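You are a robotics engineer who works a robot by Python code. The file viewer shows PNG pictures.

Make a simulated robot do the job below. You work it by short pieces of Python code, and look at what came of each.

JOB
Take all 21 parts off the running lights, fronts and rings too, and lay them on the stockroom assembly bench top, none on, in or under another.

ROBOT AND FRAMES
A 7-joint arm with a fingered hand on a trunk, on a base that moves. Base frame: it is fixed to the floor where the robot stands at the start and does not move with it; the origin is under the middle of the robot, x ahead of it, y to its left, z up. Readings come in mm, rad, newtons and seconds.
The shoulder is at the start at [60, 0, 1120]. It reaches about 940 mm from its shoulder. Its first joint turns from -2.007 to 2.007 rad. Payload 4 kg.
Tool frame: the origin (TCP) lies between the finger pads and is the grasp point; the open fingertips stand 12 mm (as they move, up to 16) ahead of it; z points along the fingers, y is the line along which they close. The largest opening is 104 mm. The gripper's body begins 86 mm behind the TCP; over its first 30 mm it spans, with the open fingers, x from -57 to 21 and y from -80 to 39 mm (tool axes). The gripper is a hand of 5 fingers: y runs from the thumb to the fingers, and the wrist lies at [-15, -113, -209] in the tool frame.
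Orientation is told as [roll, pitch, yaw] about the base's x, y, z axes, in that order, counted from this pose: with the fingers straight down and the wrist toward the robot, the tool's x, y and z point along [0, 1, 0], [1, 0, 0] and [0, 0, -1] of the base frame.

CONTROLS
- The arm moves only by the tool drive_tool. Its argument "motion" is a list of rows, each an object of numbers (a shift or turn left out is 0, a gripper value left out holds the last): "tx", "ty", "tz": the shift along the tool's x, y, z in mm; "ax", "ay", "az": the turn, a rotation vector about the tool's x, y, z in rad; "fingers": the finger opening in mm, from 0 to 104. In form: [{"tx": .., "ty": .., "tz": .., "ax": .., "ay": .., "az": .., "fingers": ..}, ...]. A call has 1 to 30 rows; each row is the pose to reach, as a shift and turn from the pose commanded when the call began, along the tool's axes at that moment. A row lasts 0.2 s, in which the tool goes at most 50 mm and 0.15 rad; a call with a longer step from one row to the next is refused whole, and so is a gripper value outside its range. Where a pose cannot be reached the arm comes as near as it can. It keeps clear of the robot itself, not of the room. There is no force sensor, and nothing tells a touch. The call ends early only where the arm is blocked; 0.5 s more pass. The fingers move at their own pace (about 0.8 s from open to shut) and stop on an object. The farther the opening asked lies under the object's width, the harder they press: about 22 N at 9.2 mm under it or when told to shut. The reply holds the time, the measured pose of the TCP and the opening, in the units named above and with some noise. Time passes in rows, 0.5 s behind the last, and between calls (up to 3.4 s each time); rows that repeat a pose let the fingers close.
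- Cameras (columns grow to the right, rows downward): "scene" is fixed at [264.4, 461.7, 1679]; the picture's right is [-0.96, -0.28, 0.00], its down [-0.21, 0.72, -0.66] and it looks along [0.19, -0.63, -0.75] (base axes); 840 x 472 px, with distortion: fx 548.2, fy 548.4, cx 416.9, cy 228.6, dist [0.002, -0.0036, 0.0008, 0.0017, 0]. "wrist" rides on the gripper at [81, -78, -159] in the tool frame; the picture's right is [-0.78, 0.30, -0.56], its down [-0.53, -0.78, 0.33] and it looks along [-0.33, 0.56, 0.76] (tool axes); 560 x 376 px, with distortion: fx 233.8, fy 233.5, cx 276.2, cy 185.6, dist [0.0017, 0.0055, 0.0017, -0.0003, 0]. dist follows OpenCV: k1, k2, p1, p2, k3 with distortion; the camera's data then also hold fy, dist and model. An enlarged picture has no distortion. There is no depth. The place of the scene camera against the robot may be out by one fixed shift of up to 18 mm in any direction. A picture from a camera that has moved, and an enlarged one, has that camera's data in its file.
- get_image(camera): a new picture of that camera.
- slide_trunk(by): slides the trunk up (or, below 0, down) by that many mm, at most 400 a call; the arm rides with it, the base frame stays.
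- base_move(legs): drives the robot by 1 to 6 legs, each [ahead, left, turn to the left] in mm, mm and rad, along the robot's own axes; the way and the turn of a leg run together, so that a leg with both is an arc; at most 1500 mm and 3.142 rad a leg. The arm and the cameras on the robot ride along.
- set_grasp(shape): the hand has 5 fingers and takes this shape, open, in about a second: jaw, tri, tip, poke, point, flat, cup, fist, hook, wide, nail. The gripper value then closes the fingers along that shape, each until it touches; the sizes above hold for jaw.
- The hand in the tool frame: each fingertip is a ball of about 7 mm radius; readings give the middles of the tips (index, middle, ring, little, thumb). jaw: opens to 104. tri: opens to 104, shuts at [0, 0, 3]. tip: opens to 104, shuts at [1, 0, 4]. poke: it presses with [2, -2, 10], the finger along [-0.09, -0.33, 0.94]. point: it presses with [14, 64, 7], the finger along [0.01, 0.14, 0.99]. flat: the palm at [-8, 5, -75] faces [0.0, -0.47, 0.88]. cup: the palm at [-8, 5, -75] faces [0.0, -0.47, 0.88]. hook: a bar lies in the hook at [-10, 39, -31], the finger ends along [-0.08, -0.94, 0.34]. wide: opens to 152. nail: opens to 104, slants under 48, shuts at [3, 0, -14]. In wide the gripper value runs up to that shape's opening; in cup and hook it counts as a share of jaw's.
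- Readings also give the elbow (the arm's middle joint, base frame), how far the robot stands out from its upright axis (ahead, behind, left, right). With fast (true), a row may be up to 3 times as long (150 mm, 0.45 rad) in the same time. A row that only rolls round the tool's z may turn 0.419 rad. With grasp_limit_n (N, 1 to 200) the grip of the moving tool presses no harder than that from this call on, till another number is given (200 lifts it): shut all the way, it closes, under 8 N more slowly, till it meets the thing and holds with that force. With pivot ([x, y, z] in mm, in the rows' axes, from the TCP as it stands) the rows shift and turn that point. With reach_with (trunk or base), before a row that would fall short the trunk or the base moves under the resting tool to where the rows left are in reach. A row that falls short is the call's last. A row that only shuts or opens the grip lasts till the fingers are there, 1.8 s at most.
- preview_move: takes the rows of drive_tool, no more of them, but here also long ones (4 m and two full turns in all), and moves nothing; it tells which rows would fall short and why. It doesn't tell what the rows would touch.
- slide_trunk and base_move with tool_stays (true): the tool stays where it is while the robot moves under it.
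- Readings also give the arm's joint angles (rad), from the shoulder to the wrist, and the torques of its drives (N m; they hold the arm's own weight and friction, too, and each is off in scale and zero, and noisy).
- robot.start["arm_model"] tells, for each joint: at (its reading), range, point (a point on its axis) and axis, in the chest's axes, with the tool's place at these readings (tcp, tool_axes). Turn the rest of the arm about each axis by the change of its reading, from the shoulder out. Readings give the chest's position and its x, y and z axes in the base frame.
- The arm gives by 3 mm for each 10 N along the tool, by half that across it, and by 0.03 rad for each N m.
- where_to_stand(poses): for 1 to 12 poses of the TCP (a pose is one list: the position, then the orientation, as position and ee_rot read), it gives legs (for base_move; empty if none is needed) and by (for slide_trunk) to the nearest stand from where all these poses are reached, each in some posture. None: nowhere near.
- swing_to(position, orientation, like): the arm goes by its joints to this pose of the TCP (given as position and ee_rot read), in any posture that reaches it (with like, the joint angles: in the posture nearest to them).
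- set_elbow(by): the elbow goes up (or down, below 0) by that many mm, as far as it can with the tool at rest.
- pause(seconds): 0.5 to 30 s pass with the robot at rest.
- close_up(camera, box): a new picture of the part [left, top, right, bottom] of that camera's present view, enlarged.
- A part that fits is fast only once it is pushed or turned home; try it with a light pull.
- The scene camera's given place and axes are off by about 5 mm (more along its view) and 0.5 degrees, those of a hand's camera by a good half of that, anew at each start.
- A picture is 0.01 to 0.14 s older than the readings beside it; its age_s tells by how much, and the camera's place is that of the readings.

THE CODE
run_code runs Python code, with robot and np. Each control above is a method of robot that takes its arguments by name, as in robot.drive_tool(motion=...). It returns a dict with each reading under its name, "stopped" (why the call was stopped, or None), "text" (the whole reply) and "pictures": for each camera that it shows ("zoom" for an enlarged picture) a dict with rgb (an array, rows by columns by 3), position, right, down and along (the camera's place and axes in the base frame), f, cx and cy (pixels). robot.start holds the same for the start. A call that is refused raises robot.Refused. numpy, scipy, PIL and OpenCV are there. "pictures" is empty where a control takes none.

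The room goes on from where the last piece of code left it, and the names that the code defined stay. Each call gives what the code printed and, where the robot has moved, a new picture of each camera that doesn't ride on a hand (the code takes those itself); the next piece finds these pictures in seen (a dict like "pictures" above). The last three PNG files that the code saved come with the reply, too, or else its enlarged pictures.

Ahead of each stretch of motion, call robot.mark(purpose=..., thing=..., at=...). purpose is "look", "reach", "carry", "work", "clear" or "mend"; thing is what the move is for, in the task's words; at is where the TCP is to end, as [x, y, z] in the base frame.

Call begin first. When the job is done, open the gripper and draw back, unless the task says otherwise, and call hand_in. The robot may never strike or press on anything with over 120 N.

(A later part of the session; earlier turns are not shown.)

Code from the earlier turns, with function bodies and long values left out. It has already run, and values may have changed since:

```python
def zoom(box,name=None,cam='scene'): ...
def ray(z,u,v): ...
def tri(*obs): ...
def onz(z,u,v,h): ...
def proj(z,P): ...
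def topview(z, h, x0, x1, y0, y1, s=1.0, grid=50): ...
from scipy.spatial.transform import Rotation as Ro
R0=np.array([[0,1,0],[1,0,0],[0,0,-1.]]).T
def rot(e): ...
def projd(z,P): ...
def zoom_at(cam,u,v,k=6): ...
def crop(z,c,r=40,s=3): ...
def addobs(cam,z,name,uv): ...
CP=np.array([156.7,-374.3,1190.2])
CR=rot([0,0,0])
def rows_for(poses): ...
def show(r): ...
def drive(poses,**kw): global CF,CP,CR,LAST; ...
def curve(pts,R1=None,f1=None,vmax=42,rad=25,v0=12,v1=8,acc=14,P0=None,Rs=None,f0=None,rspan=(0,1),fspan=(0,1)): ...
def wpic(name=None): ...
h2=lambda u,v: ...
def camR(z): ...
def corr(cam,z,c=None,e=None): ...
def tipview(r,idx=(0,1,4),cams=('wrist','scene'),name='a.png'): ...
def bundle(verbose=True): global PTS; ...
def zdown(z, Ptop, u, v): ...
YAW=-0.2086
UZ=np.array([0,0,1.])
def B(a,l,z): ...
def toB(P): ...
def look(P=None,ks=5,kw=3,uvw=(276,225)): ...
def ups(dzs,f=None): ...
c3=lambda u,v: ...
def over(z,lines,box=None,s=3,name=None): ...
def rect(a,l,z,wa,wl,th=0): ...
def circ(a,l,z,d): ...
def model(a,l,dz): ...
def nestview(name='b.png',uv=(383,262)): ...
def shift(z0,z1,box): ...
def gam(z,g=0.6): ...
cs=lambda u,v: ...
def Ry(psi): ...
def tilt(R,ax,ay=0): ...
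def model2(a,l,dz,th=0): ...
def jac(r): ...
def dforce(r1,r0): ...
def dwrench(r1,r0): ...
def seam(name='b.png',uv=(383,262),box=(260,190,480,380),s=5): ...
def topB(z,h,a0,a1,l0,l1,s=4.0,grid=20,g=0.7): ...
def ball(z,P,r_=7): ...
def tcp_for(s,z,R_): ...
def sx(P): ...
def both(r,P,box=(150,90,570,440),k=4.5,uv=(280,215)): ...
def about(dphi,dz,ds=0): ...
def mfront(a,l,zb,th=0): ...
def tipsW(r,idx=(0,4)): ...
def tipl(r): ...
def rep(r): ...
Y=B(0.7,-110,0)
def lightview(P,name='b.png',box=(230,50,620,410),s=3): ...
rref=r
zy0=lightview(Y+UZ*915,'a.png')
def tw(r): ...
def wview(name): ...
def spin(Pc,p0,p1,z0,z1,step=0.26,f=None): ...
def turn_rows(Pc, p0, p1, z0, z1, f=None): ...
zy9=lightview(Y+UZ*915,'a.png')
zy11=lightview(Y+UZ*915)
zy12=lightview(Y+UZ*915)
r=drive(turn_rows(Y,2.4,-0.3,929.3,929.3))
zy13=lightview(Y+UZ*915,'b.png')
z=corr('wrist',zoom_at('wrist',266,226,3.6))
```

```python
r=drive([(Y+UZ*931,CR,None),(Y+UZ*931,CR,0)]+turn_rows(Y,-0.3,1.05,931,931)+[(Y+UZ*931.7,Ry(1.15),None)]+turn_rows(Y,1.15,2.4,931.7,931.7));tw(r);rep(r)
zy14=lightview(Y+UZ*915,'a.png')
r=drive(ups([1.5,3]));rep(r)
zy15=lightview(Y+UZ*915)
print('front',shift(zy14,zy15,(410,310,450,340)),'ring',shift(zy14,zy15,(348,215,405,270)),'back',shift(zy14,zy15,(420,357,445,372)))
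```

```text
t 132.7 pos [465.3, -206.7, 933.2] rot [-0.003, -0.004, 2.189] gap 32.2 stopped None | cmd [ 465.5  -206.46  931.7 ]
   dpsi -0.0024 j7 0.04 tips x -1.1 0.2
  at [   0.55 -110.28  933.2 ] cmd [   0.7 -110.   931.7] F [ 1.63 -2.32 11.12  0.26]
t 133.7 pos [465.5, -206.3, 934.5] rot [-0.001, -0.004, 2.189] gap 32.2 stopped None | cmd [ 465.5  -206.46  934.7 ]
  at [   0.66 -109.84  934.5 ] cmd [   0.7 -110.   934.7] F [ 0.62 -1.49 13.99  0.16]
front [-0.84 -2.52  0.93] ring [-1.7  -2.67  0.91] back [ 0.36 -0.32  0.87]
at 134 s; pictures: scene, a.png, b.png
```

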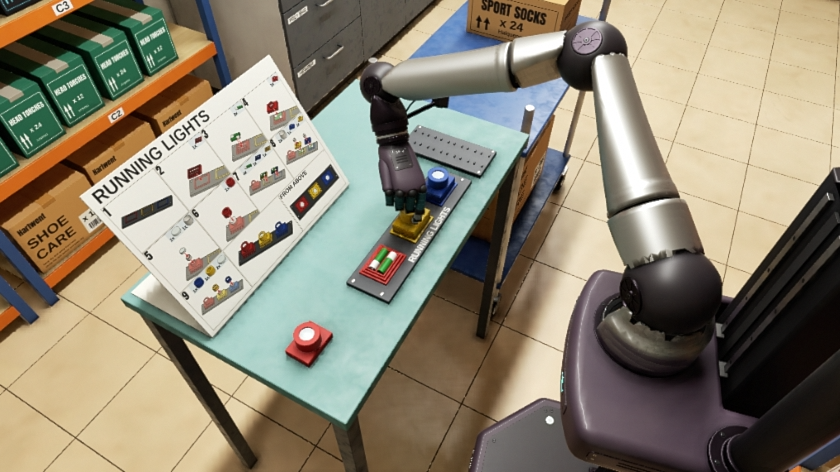

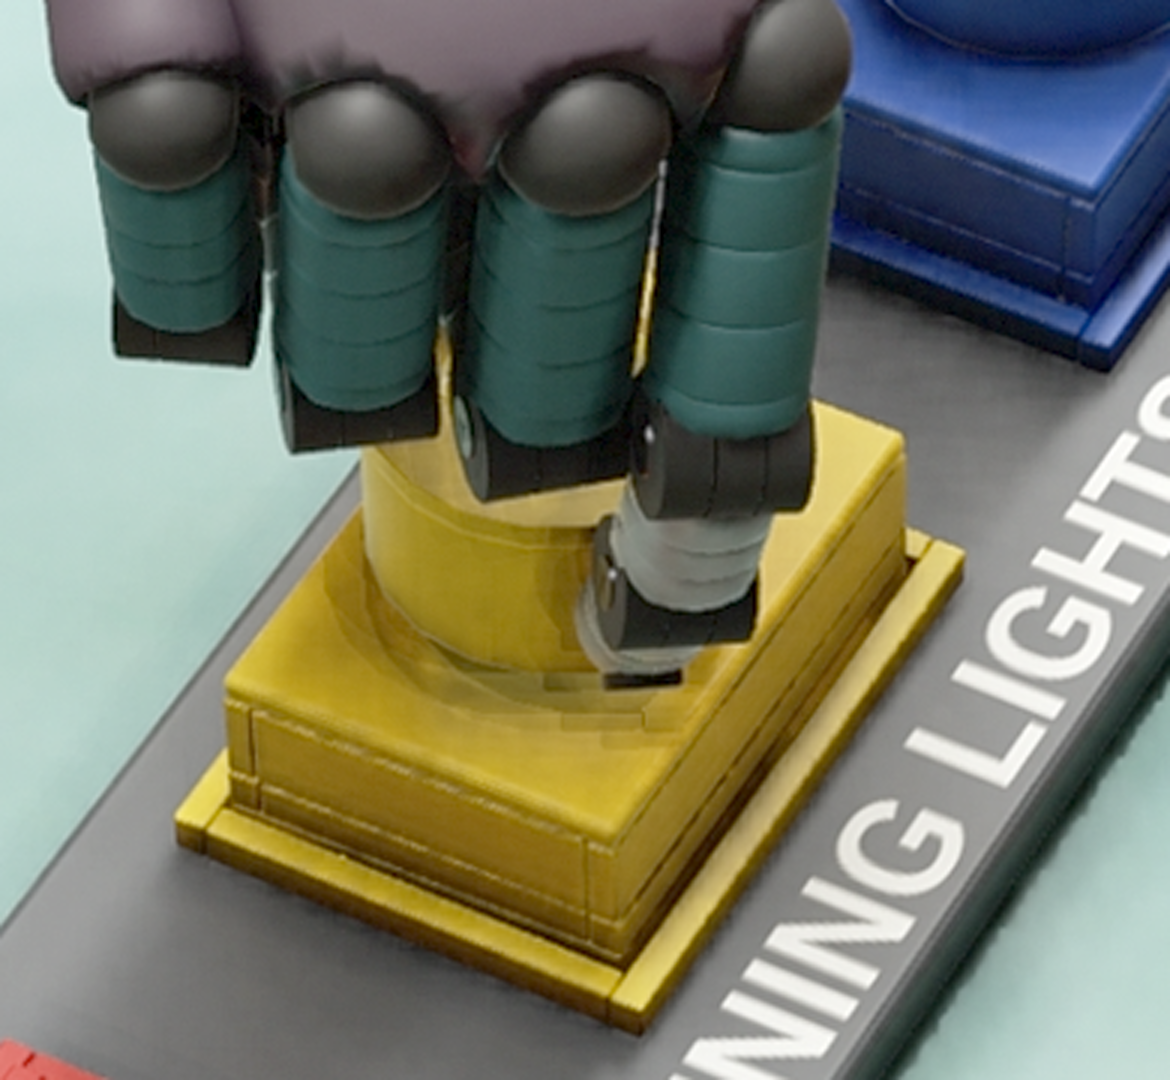

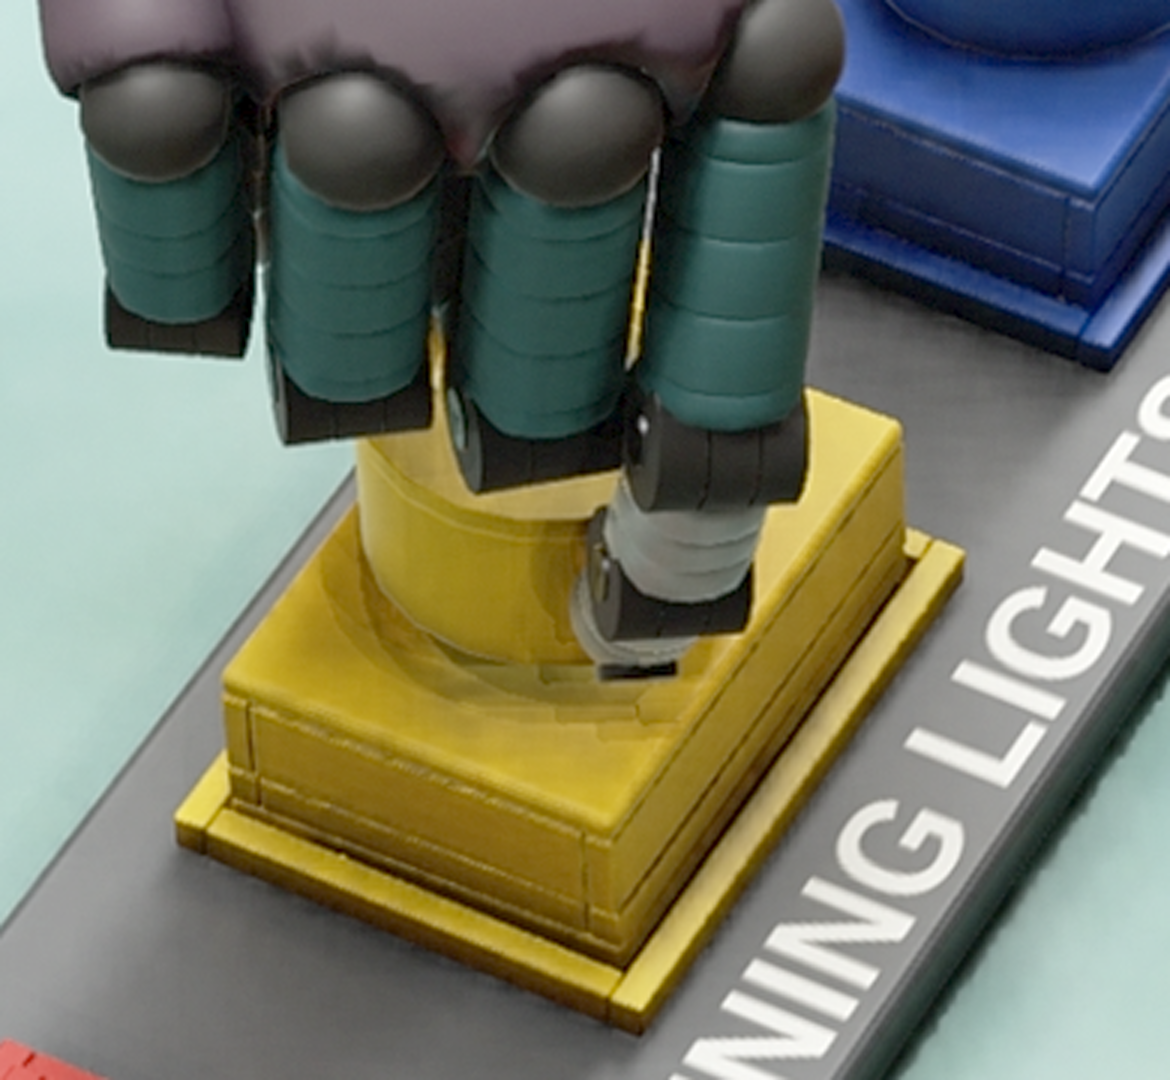

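```python
def stroke(Pc,z,p0=-0.3,p1=2.4,lift=3.0,back=True):
    global rref
    if back:
        drive([(Pc+UZ*(z-0.5),CR,None),(Pc+UZ*(z-0.5),CR,56)]+turn_rows(Pc,p1,p0,z-0.5,z-0.5))
    pm=(p0+p1)/2
    rows=[(Pc+UZ*(z-0.5),CR,0)]+turn_rows(Pc,p0,pm,z-0.5,z-0.5)+[(Pc+UZ*(z+lift/2),Ry(pm+0.12),None)]+turn_rows(Pc,pm+0.12,p1-0.1,z+lift/2,z+lift/2)+[(Pc+UZ*(z+lift),Ry(p1),None)]
    r=drive(rows);tw(r);return r
r=stroke(Y,932.2)
zy16=lightview(Y+UZ*915);za=wview('a.png')
print('vs seated: front',shift(zy14,zy16,(410,310,450,340)),'ring',shift(zy14,zy16,(348,215,405,270)))
```

```text
t 138.0 pos [465.9, -207.5, 933.1] rot [0.002, 0.002, -0.508] gap 57.4 stopped None | cmd [ 465.5  -206.46  931.7 ]
t 142.5 pos [467.3, -206.2, 935.6] rot [-0.005, -0.006, 2.194] gap 30.3 stopped None | cmd [ 465.5  -206.46  935.2 ]
   dpsi 0.0026 j7 0.23 tips x -1.1 8.8
vs seated: front [ 5.24 -6.61  0.9 ] ring [25.   -8.    0.48]
at 142 s; pictures: scene, b.png, a.png
```

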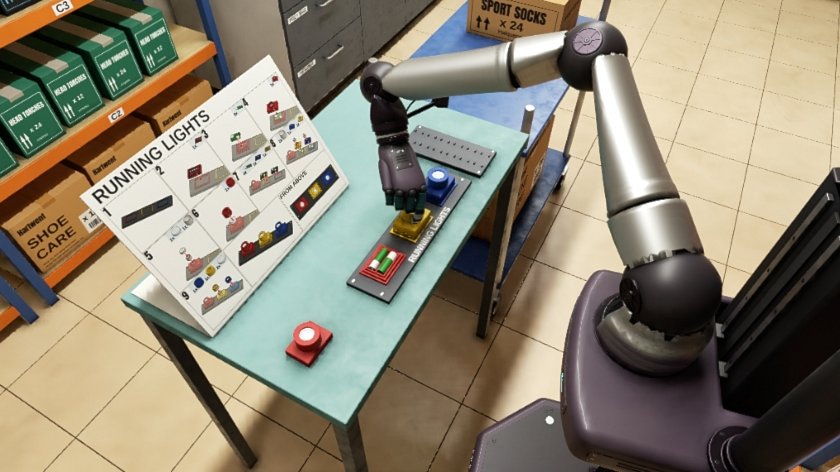

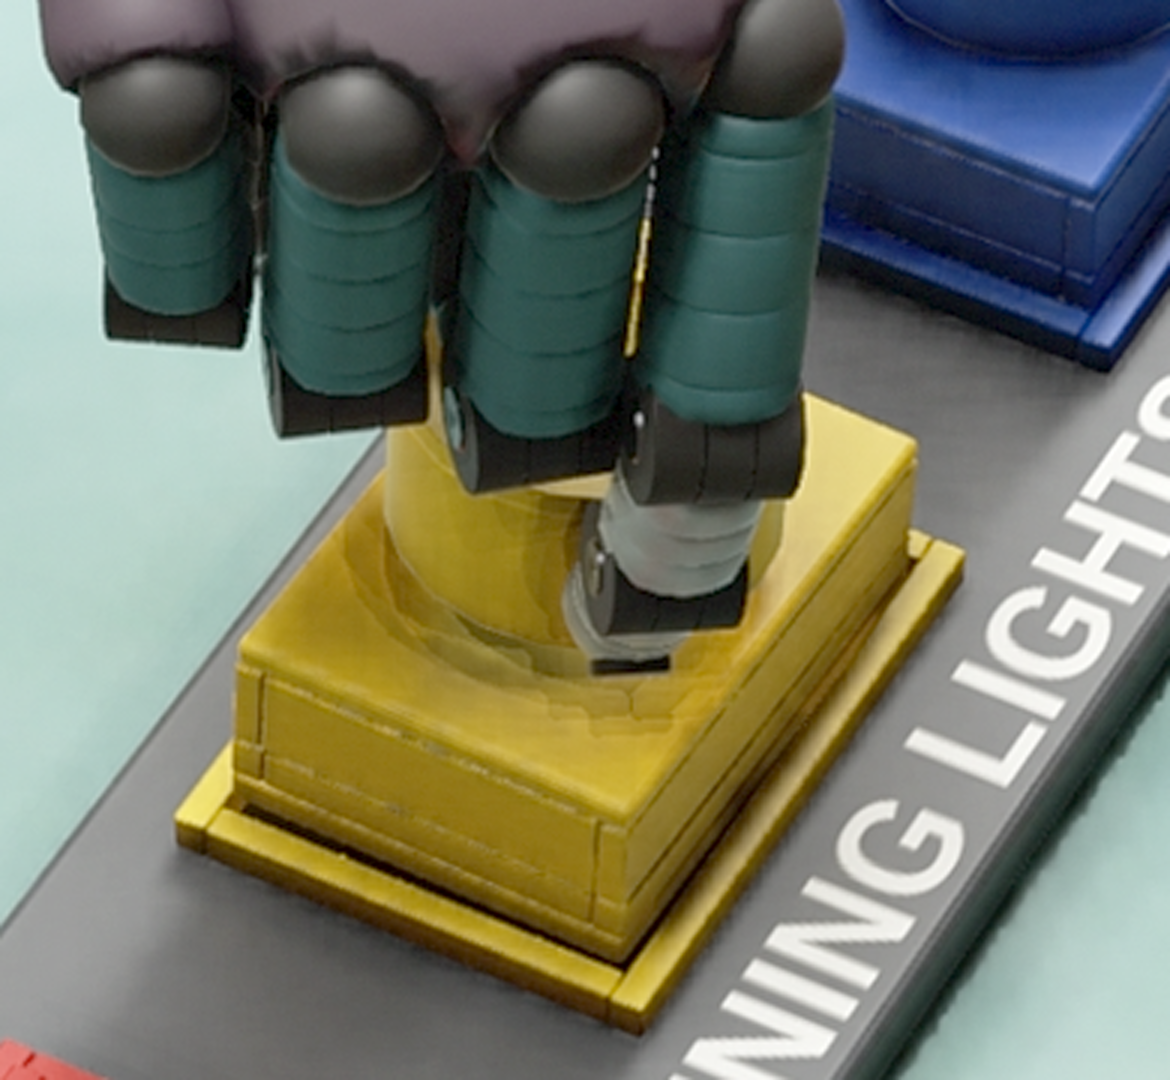

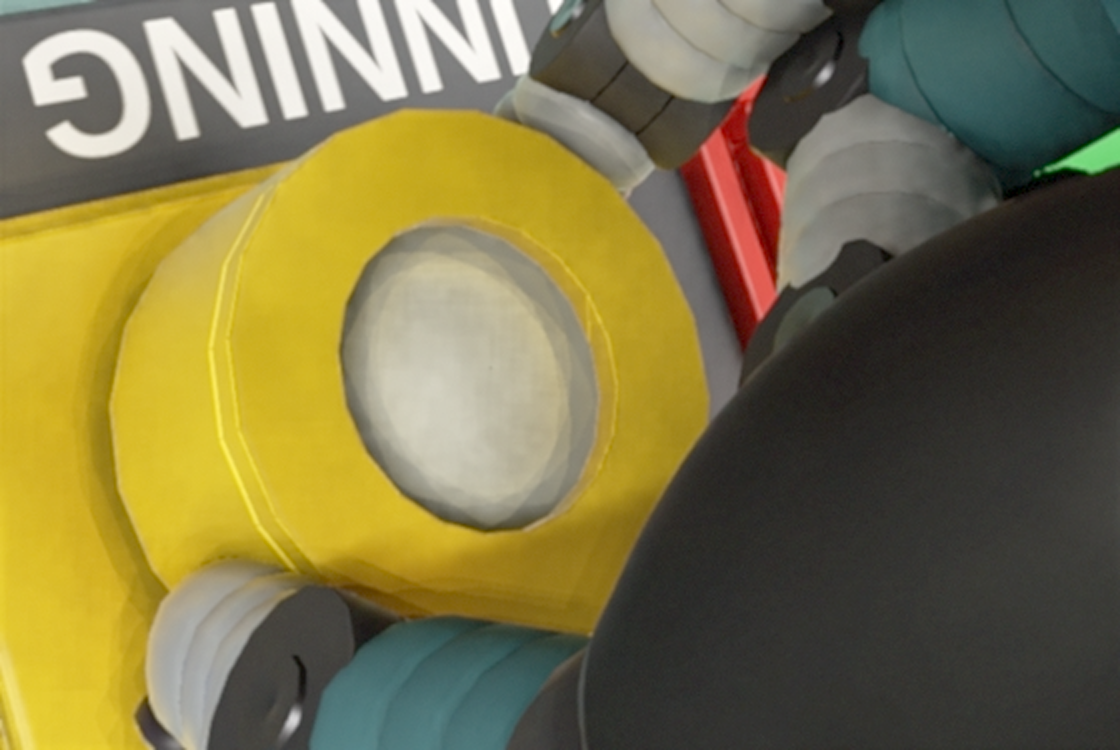

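```python
r=drive([(Y+UZ*933.5,CR,None),(Y+UZ*932,CR,None),(Y+UZ*932,CR,56)])
zy=lightview(Y+UZ*915,'a.png')
r=robot.set_grasp(shape='tri');CF=104
r=drive([(Y+UZ*933,CR,56)]+turn_rows(Y,2.4,-0.3,933,933,56))
zy17=lightview(Y+UZ*915)
print('start','ring',shift(zy0,zy17,(350,185,470,245)),'near corner',shift(zy0,zy17,(415,312,455,342)),'left corner',shift(zy0,zy17,(302,262,335,292)))
```

```text
t 144.3 pos [467.0, -206.8, 931.4] rot [-0.004, -0.003, 2.192] gap 57.9 stopped None | cmd [ 465.5  -206.46  932.  ]
t 149.2 pos [465.6, -205.8, 934.2] rot [-0.002, 0.002, -0.508] gap 56.9 stopped None | cmd [ 465.5  -206.46  933.  ]
start ring [ 0.78 -6.39  0.74] near corner [1.11 1.2  0.96] left corner [0.46 1.27 0.9 ]
at 149 s; pictures: scene, a.png, b.png
```

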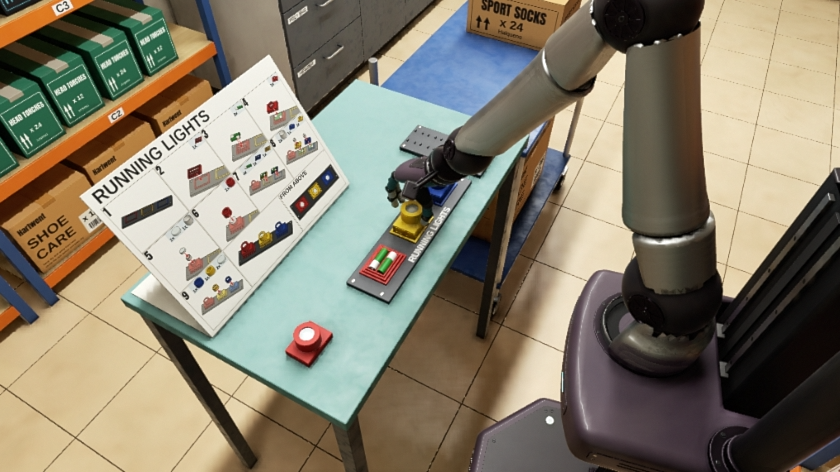

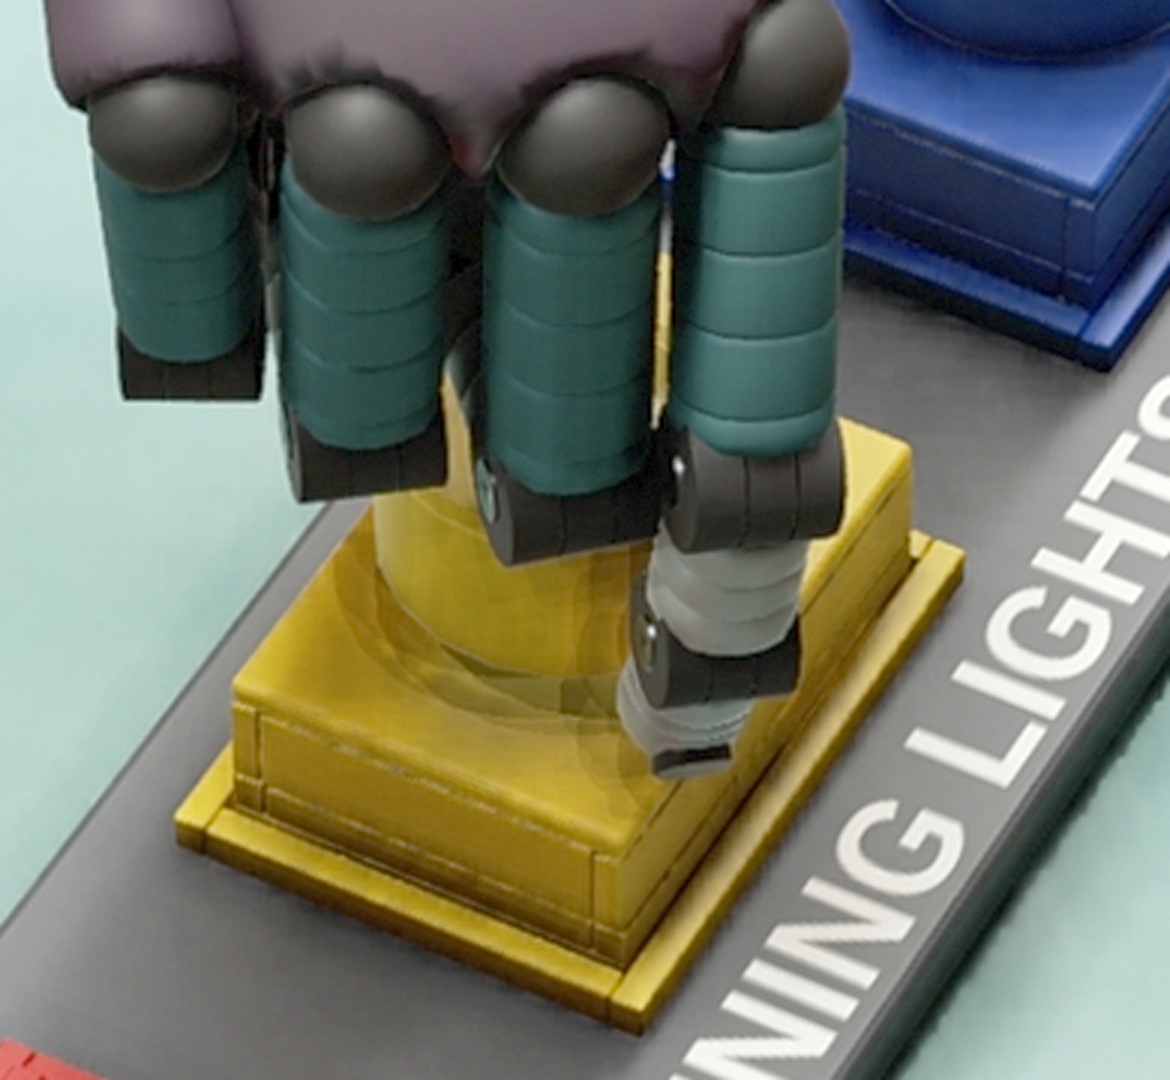

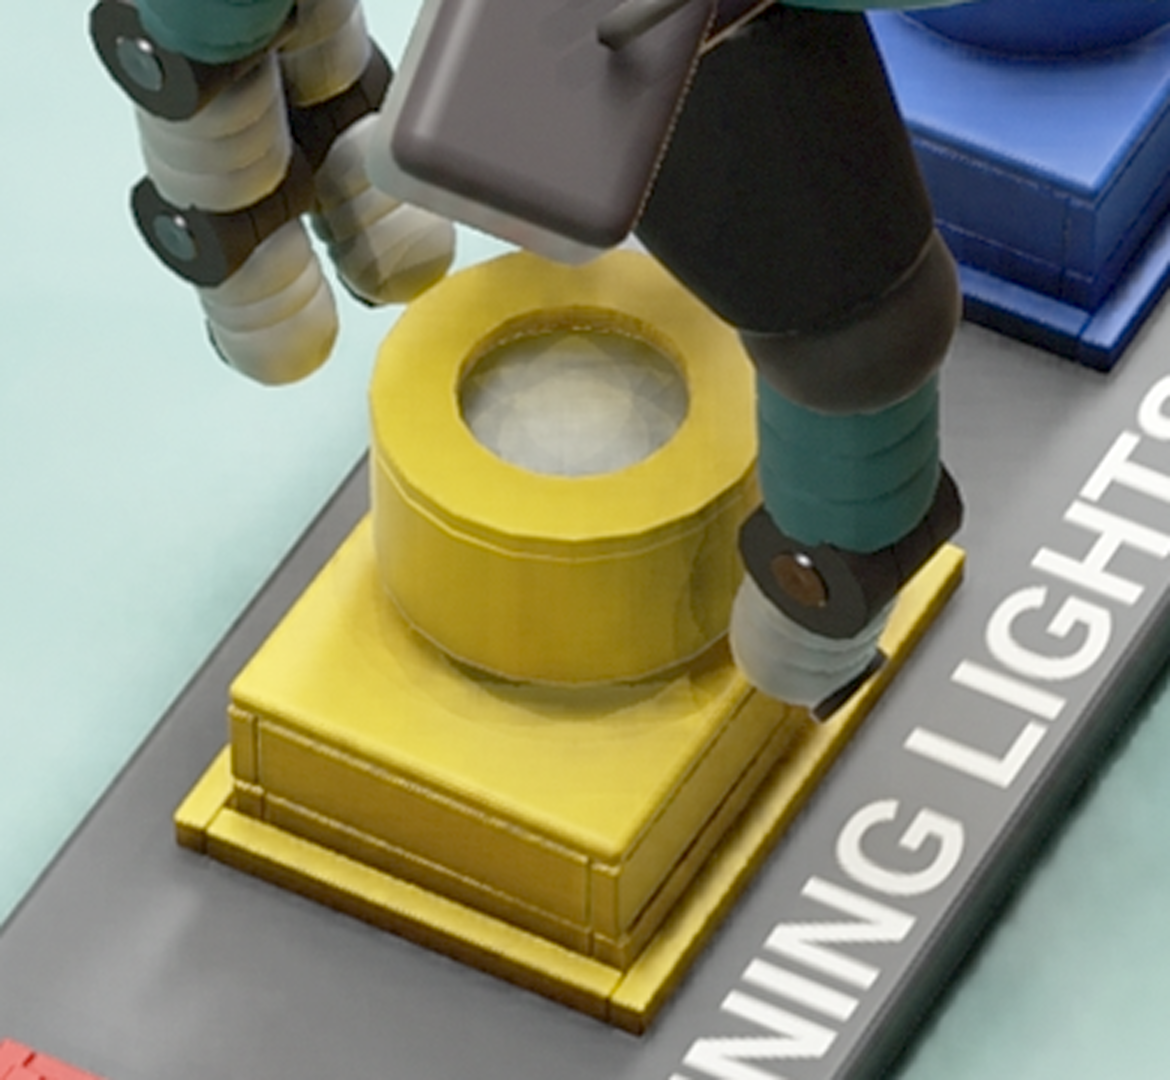

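```python
zy_=lightview(Y+UZ*915)
r=stroke(Y,934,back=False)
zy18=lightview(Y+UZ*915);za=wview('a.png')
print('front',shift(zy17,zy18,(415,312,455,342)),shift(zy17,zy18,(302,262,335,292)))
```

```text
t 153.9 pos [466.3, -207.6, 937.7] rot [0.003, -0.005, 2.185] gap 32.9 stopped None | cmd [ 465.5  -206.46  937.  ]
   dpsi -0.0064 j7 0.11 tips x 8.0 0.9
front [-10.   -13.82   0.67] [ 2.06 -5.97  0.76]
at 154 s; pictures: scene, b.png, a.png
```

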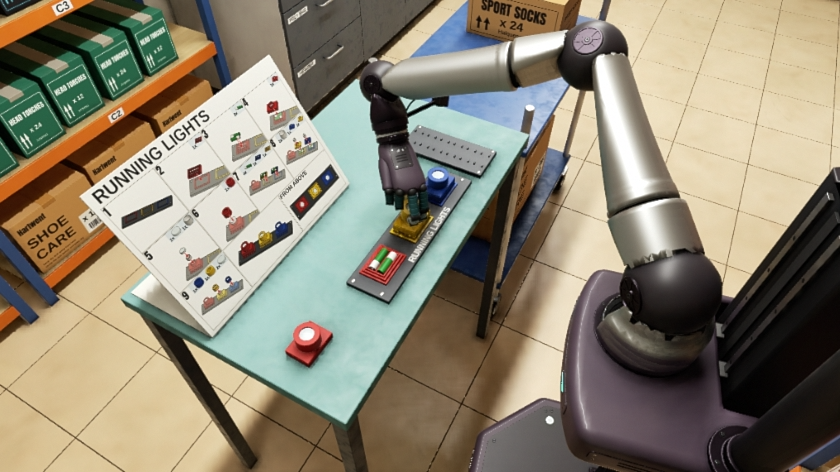

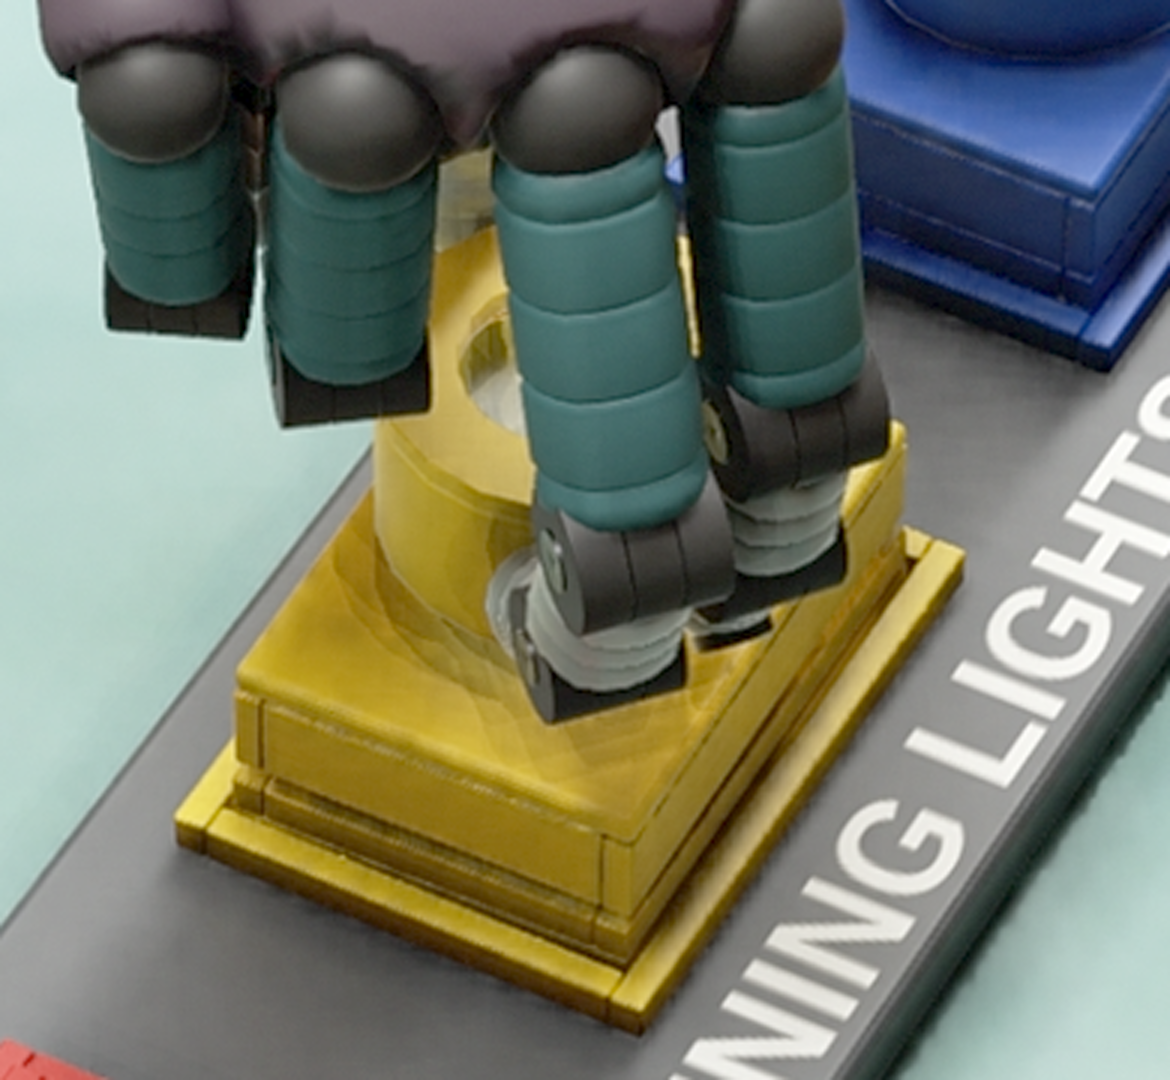

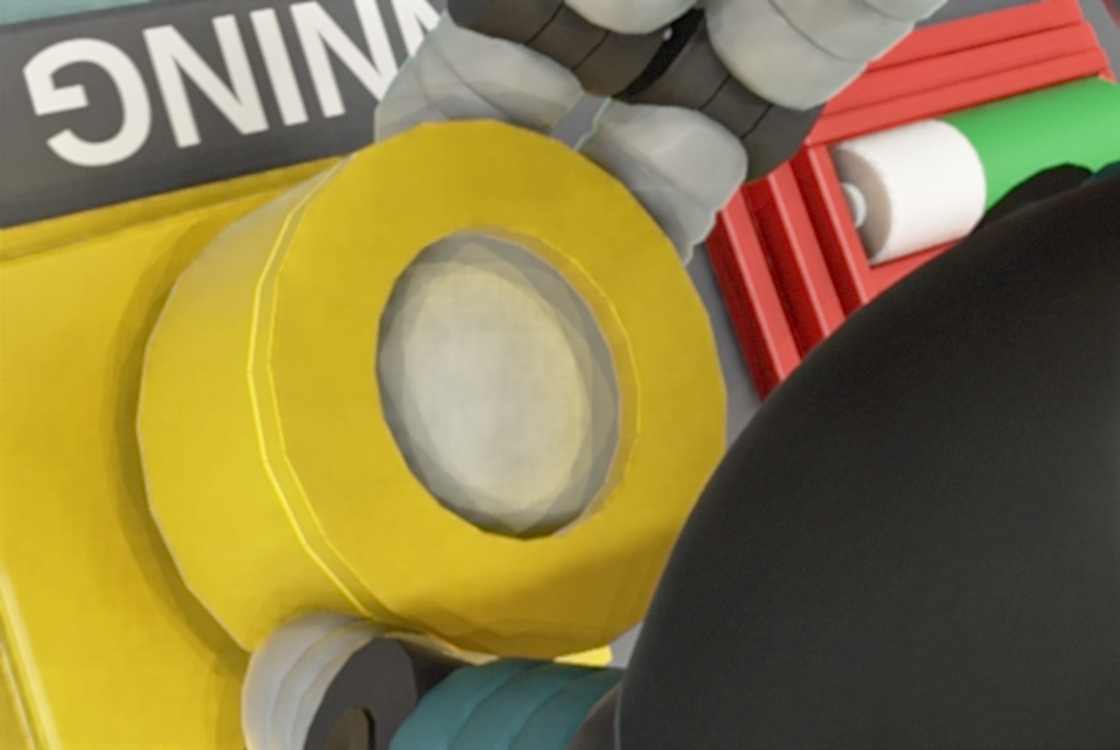

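```python
r=stroke(Y,935.2,lift=2.5)
zy19=lightview(Y+UZ*915);za=wview('a.png')
print('front',shift(zy17,zy19,(302,262,335,292)))
```

```text
t 158.8 pos [466.6, -207.4, 935.3] rot [-0.001, 0.0, -0.509] gap 56.5 stopped None | cmd [ 465.5  -206.46  934.7 ]
t 163.5 pos [466.0, -207.5, 939.6] rot [0.001, -0.008, 2.192] gap 32.7 stopped None | cmd [ 465.5  -206.46  937.7 ]
   dpsi 0.0006 j7 0.06 tips x 8.8 0.2
front [ 0.8  -5.42  0.75]
at 164 s; pictures: scene, b.png, a.png
```

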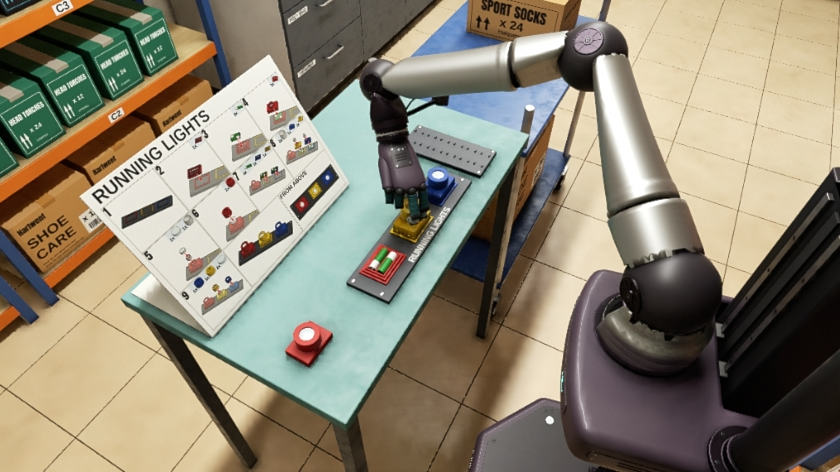

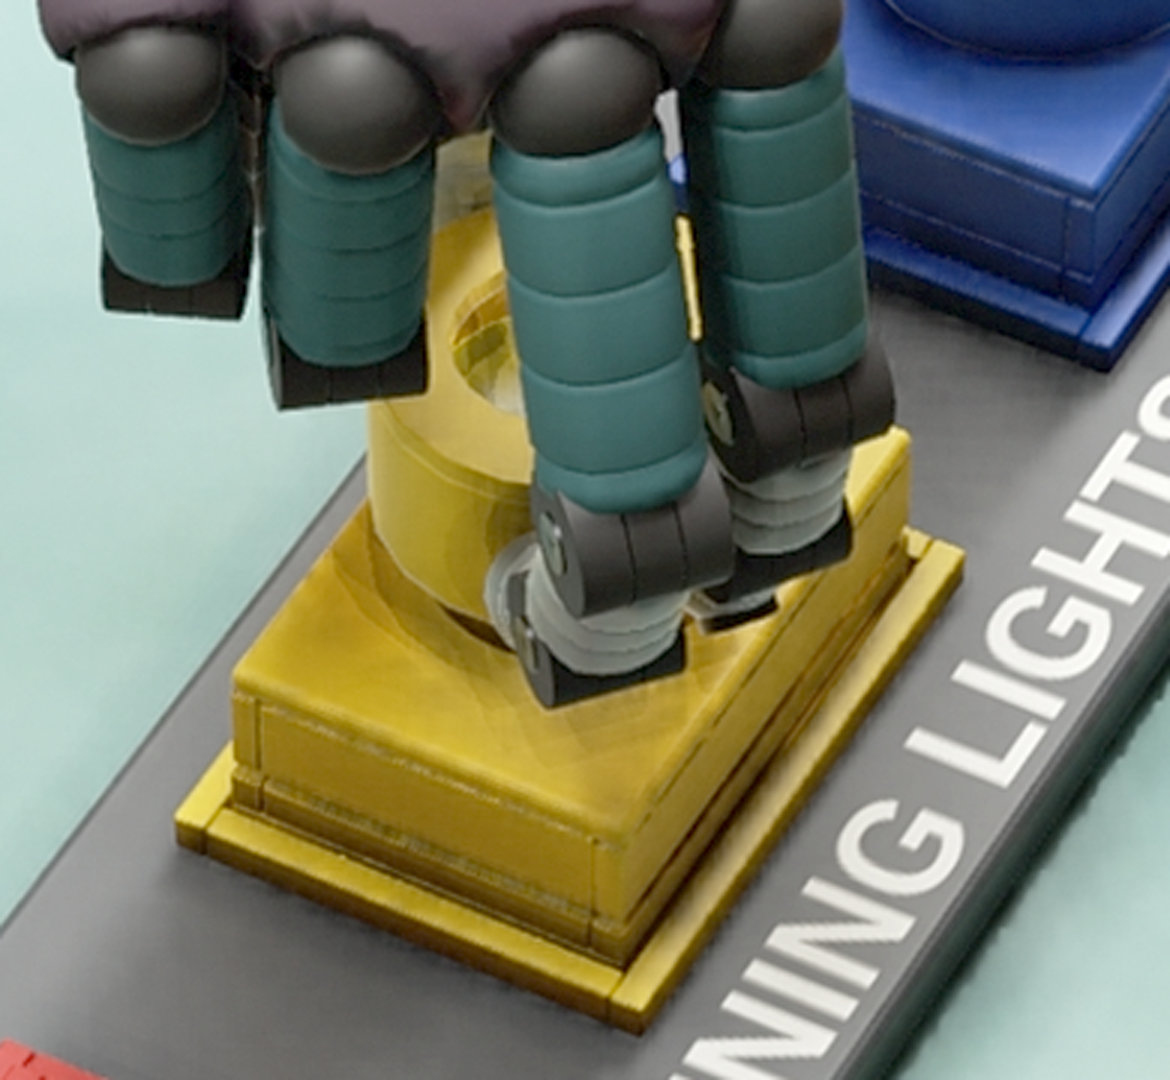

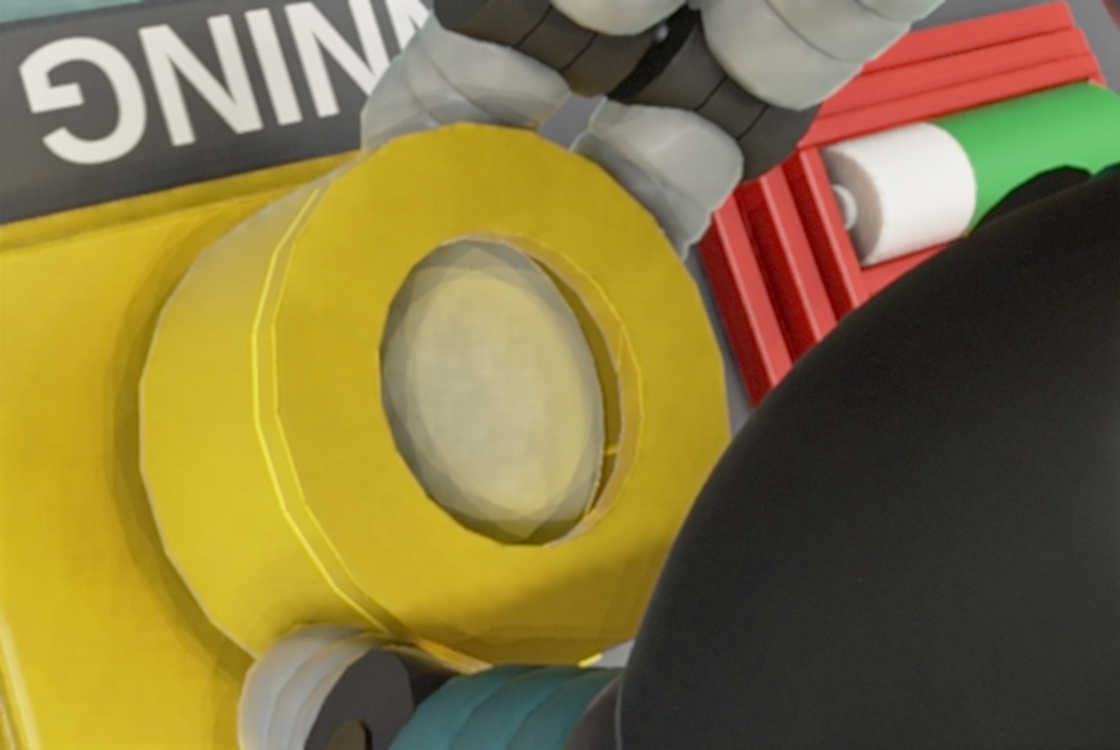

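```python
r=drive(ups([2,3.5,5]));rep(r)
zy20=lightview(Y+UZ*915);za=wview('a.png')
print('front',shift(zy19,zy20,(302,262,335,292)),'ring',shift(zy19,zy20,(348,185,392,240)))
```

```text
t 164.5 pos [464.6, -207.0, 941.5] rot [0.002, -0.008, 2.191] gap 32.7 stopped None | cmd [ 465.5  -206.46  942.7 ]
  at [  -0.07 -110.72  941.5 ] cmd [   0.7 -110.   942.7] F [-1.03 -0.27 11.94  0.19]
front [ 0.18 -0.01  0.95] ring [ 3.29 -6.31  0.81]
at 164 s; pictures: scene, b.png, a.png
```

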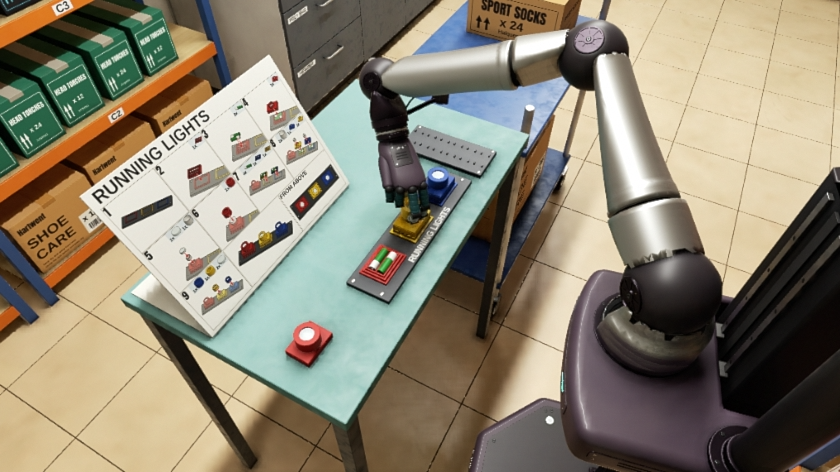

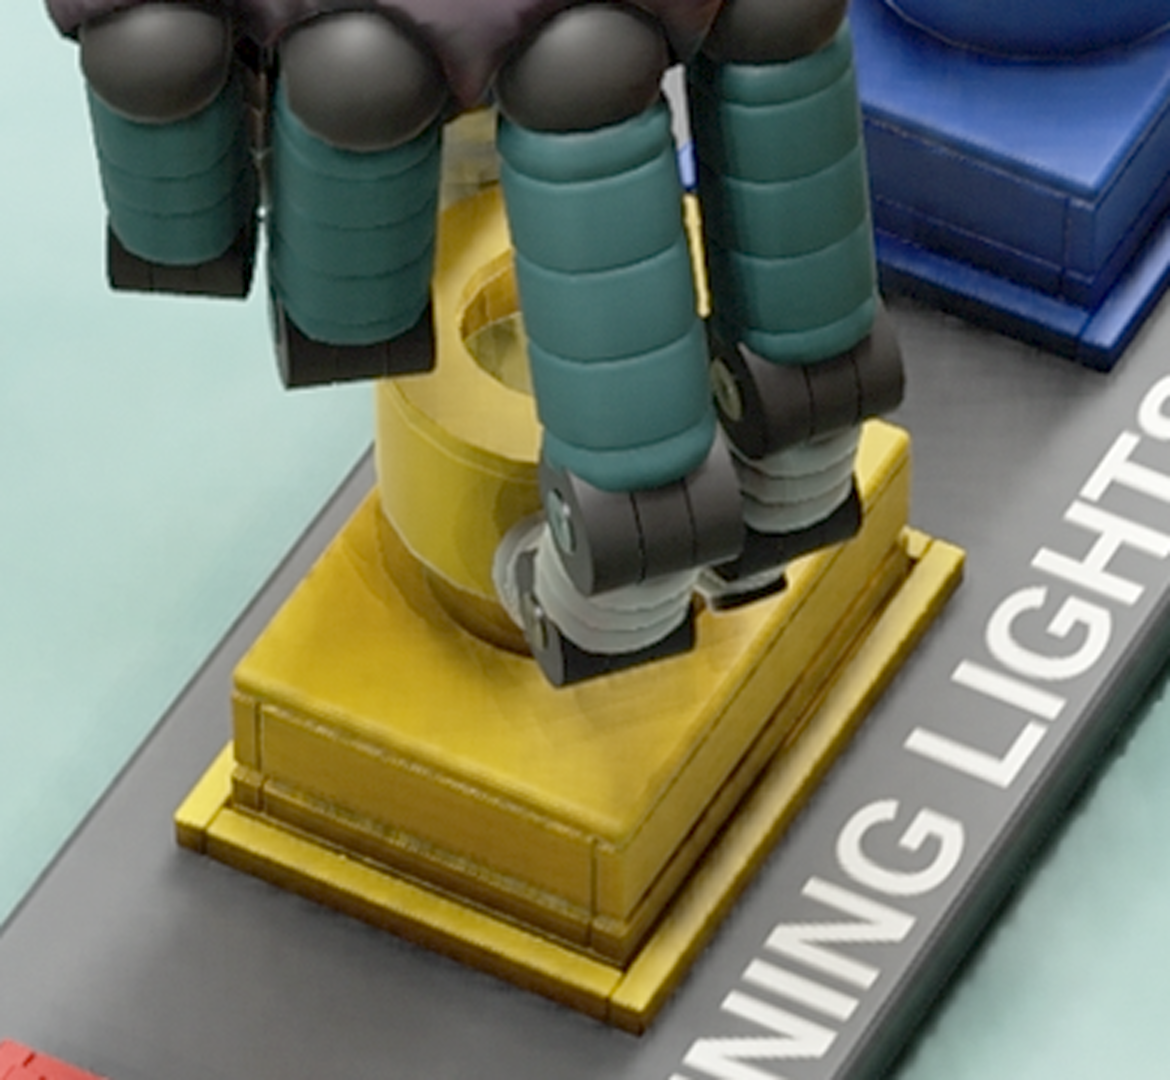

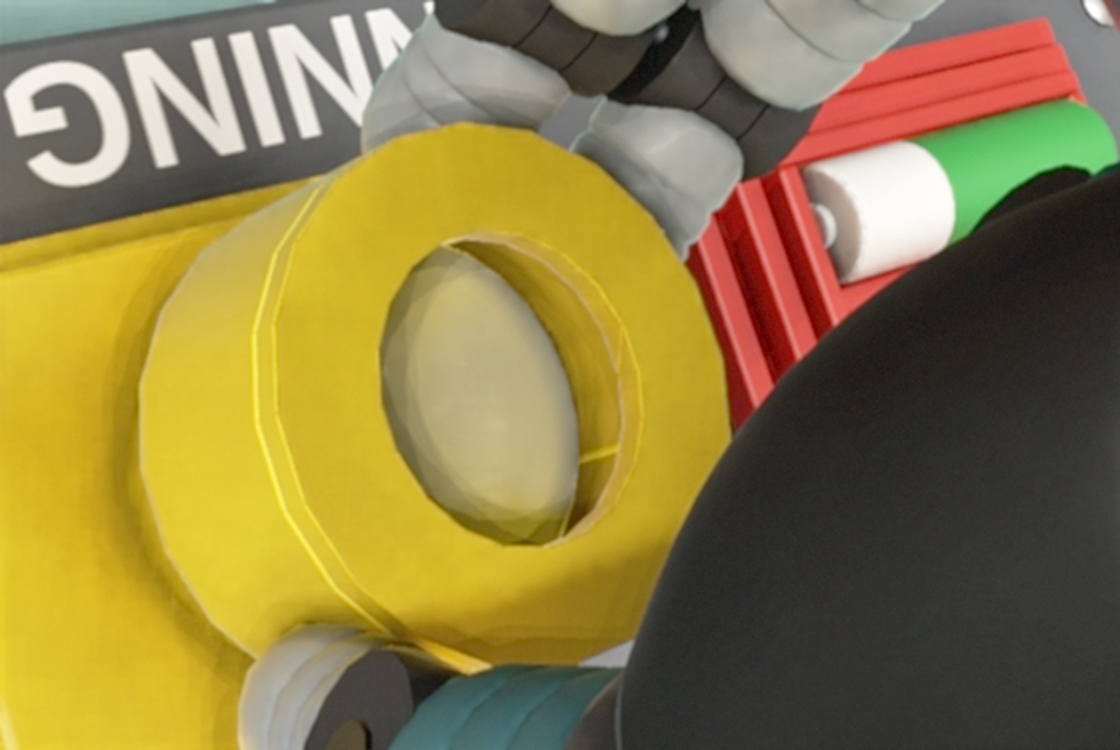

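```python
def path_rot(pts,psi1,f1=None,nmin=0,start=0.0,end=1.0,v0=7,v1=6,vmax=42,rad=30,fstart=0.0):
    """rounded path with the hand's turn spread over the rows from share start to share end"""
    psi0=(Ro.from_matrix(CR@R0.T).as_euler('xyz')[2]-YAW)
    base=curve(pts,None,None,vmax=vmax,rad=rad,v0=v0,v1=v1)
    need=int(np.ceil(abs(psi1-psi0)/0.135/(end-start)))+1
    n=max(len(base),need,nmin)
    Pp=np.array([CP]+[b[0] for b in base]);t=np.linspace(0,1,len(Pp));tt=np.linspace(0,1,n+1)[1:]
    from scipy.interpolate import PchipInterpolator
    Q=PchipInterpolator(t,Pp,axis=0)(tt)
    return [(q,Ry(psi0+(psi1-psi0)*np.clip((u-start)/(end-start),0,1)),f1 if u>=fstart else None) for q,u in zip(Q,tt)]
robot.mark(purpose='carry',thing='yellow ring',at=list(B(115,-105,895)))
rows=path_rot([B(0.5,-110.3,985),B(115,-105,975),B(115,-105,901)],0.0,start=0.1,end=0.85,rad=22)
for q in rows: print(toB(q[0]),round(Ro.from_matrix(q[1]@R0.T).as_euler('xyz')[2]-YAW,2))
r=drive(rows);rref=r;rep(r)
zy21=lightview(Y+UZ*920)
z=corr('wrist',zoom_at('wrist',276,226,3.2));over(gam(z),[],None,2,'a.png');
```

```text
[   0.66 -110.02  945.61] 2.4
[   0.65 -110.05  949.54] 2.4
[   0.66 -110.08  954.25] 2.34
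[   0.85 -110.11  960.94] 2.21
[   1.29 -110.13  968.19] 2.08
[   2.72 -110.14  973.89] 1.95
[   9.64 -109.85  979.32] 1.82
[  19.49 -109.41  982.78] 1.7
[  29.79 -108.95  982.76] 1.57
[  42.38 -108.37  981.57] 1.44
[  55.75 -107.74  980.18] 1.31
[  69.9  -107.09  979.17] 1.18
[  84.63 -106.41  978.13] 1.06
[  96.19 -105.87  976.37] 0.93
[ 105.87 -105.42  970.06] 0.8
[ 113.23 -105.08  960.15] 0.67
[ 114.98 -105.    950.71] 0.54
[ 114.99 -105.    941.02] 0.42
[ 115.   -105.    931.66] 0.29
[ 115.   -105.    923.96] 0.16
[ 115.   -105.    917.14] 0.03
[ 115.   -105.    911.52] 0.0
[ 115.   -105.    907.19] 0.0
[ 115.   -105.    903.59] 0.0
[ 115. -105.  901.] 0.0
t 169.8 pos [577.8, -226.0, 902.0] rot [-0.001, 0.004, -0.208] gap 33.9 stopped None | cmd [ 578.36 -225.24  901.  ]
  at [ 114.61 -105.86  902.  ] cmd [ 115. -105.  901.] F [0. 0. 0. 0.]
at 170 s; pictures: scene, b.png, a.png
```

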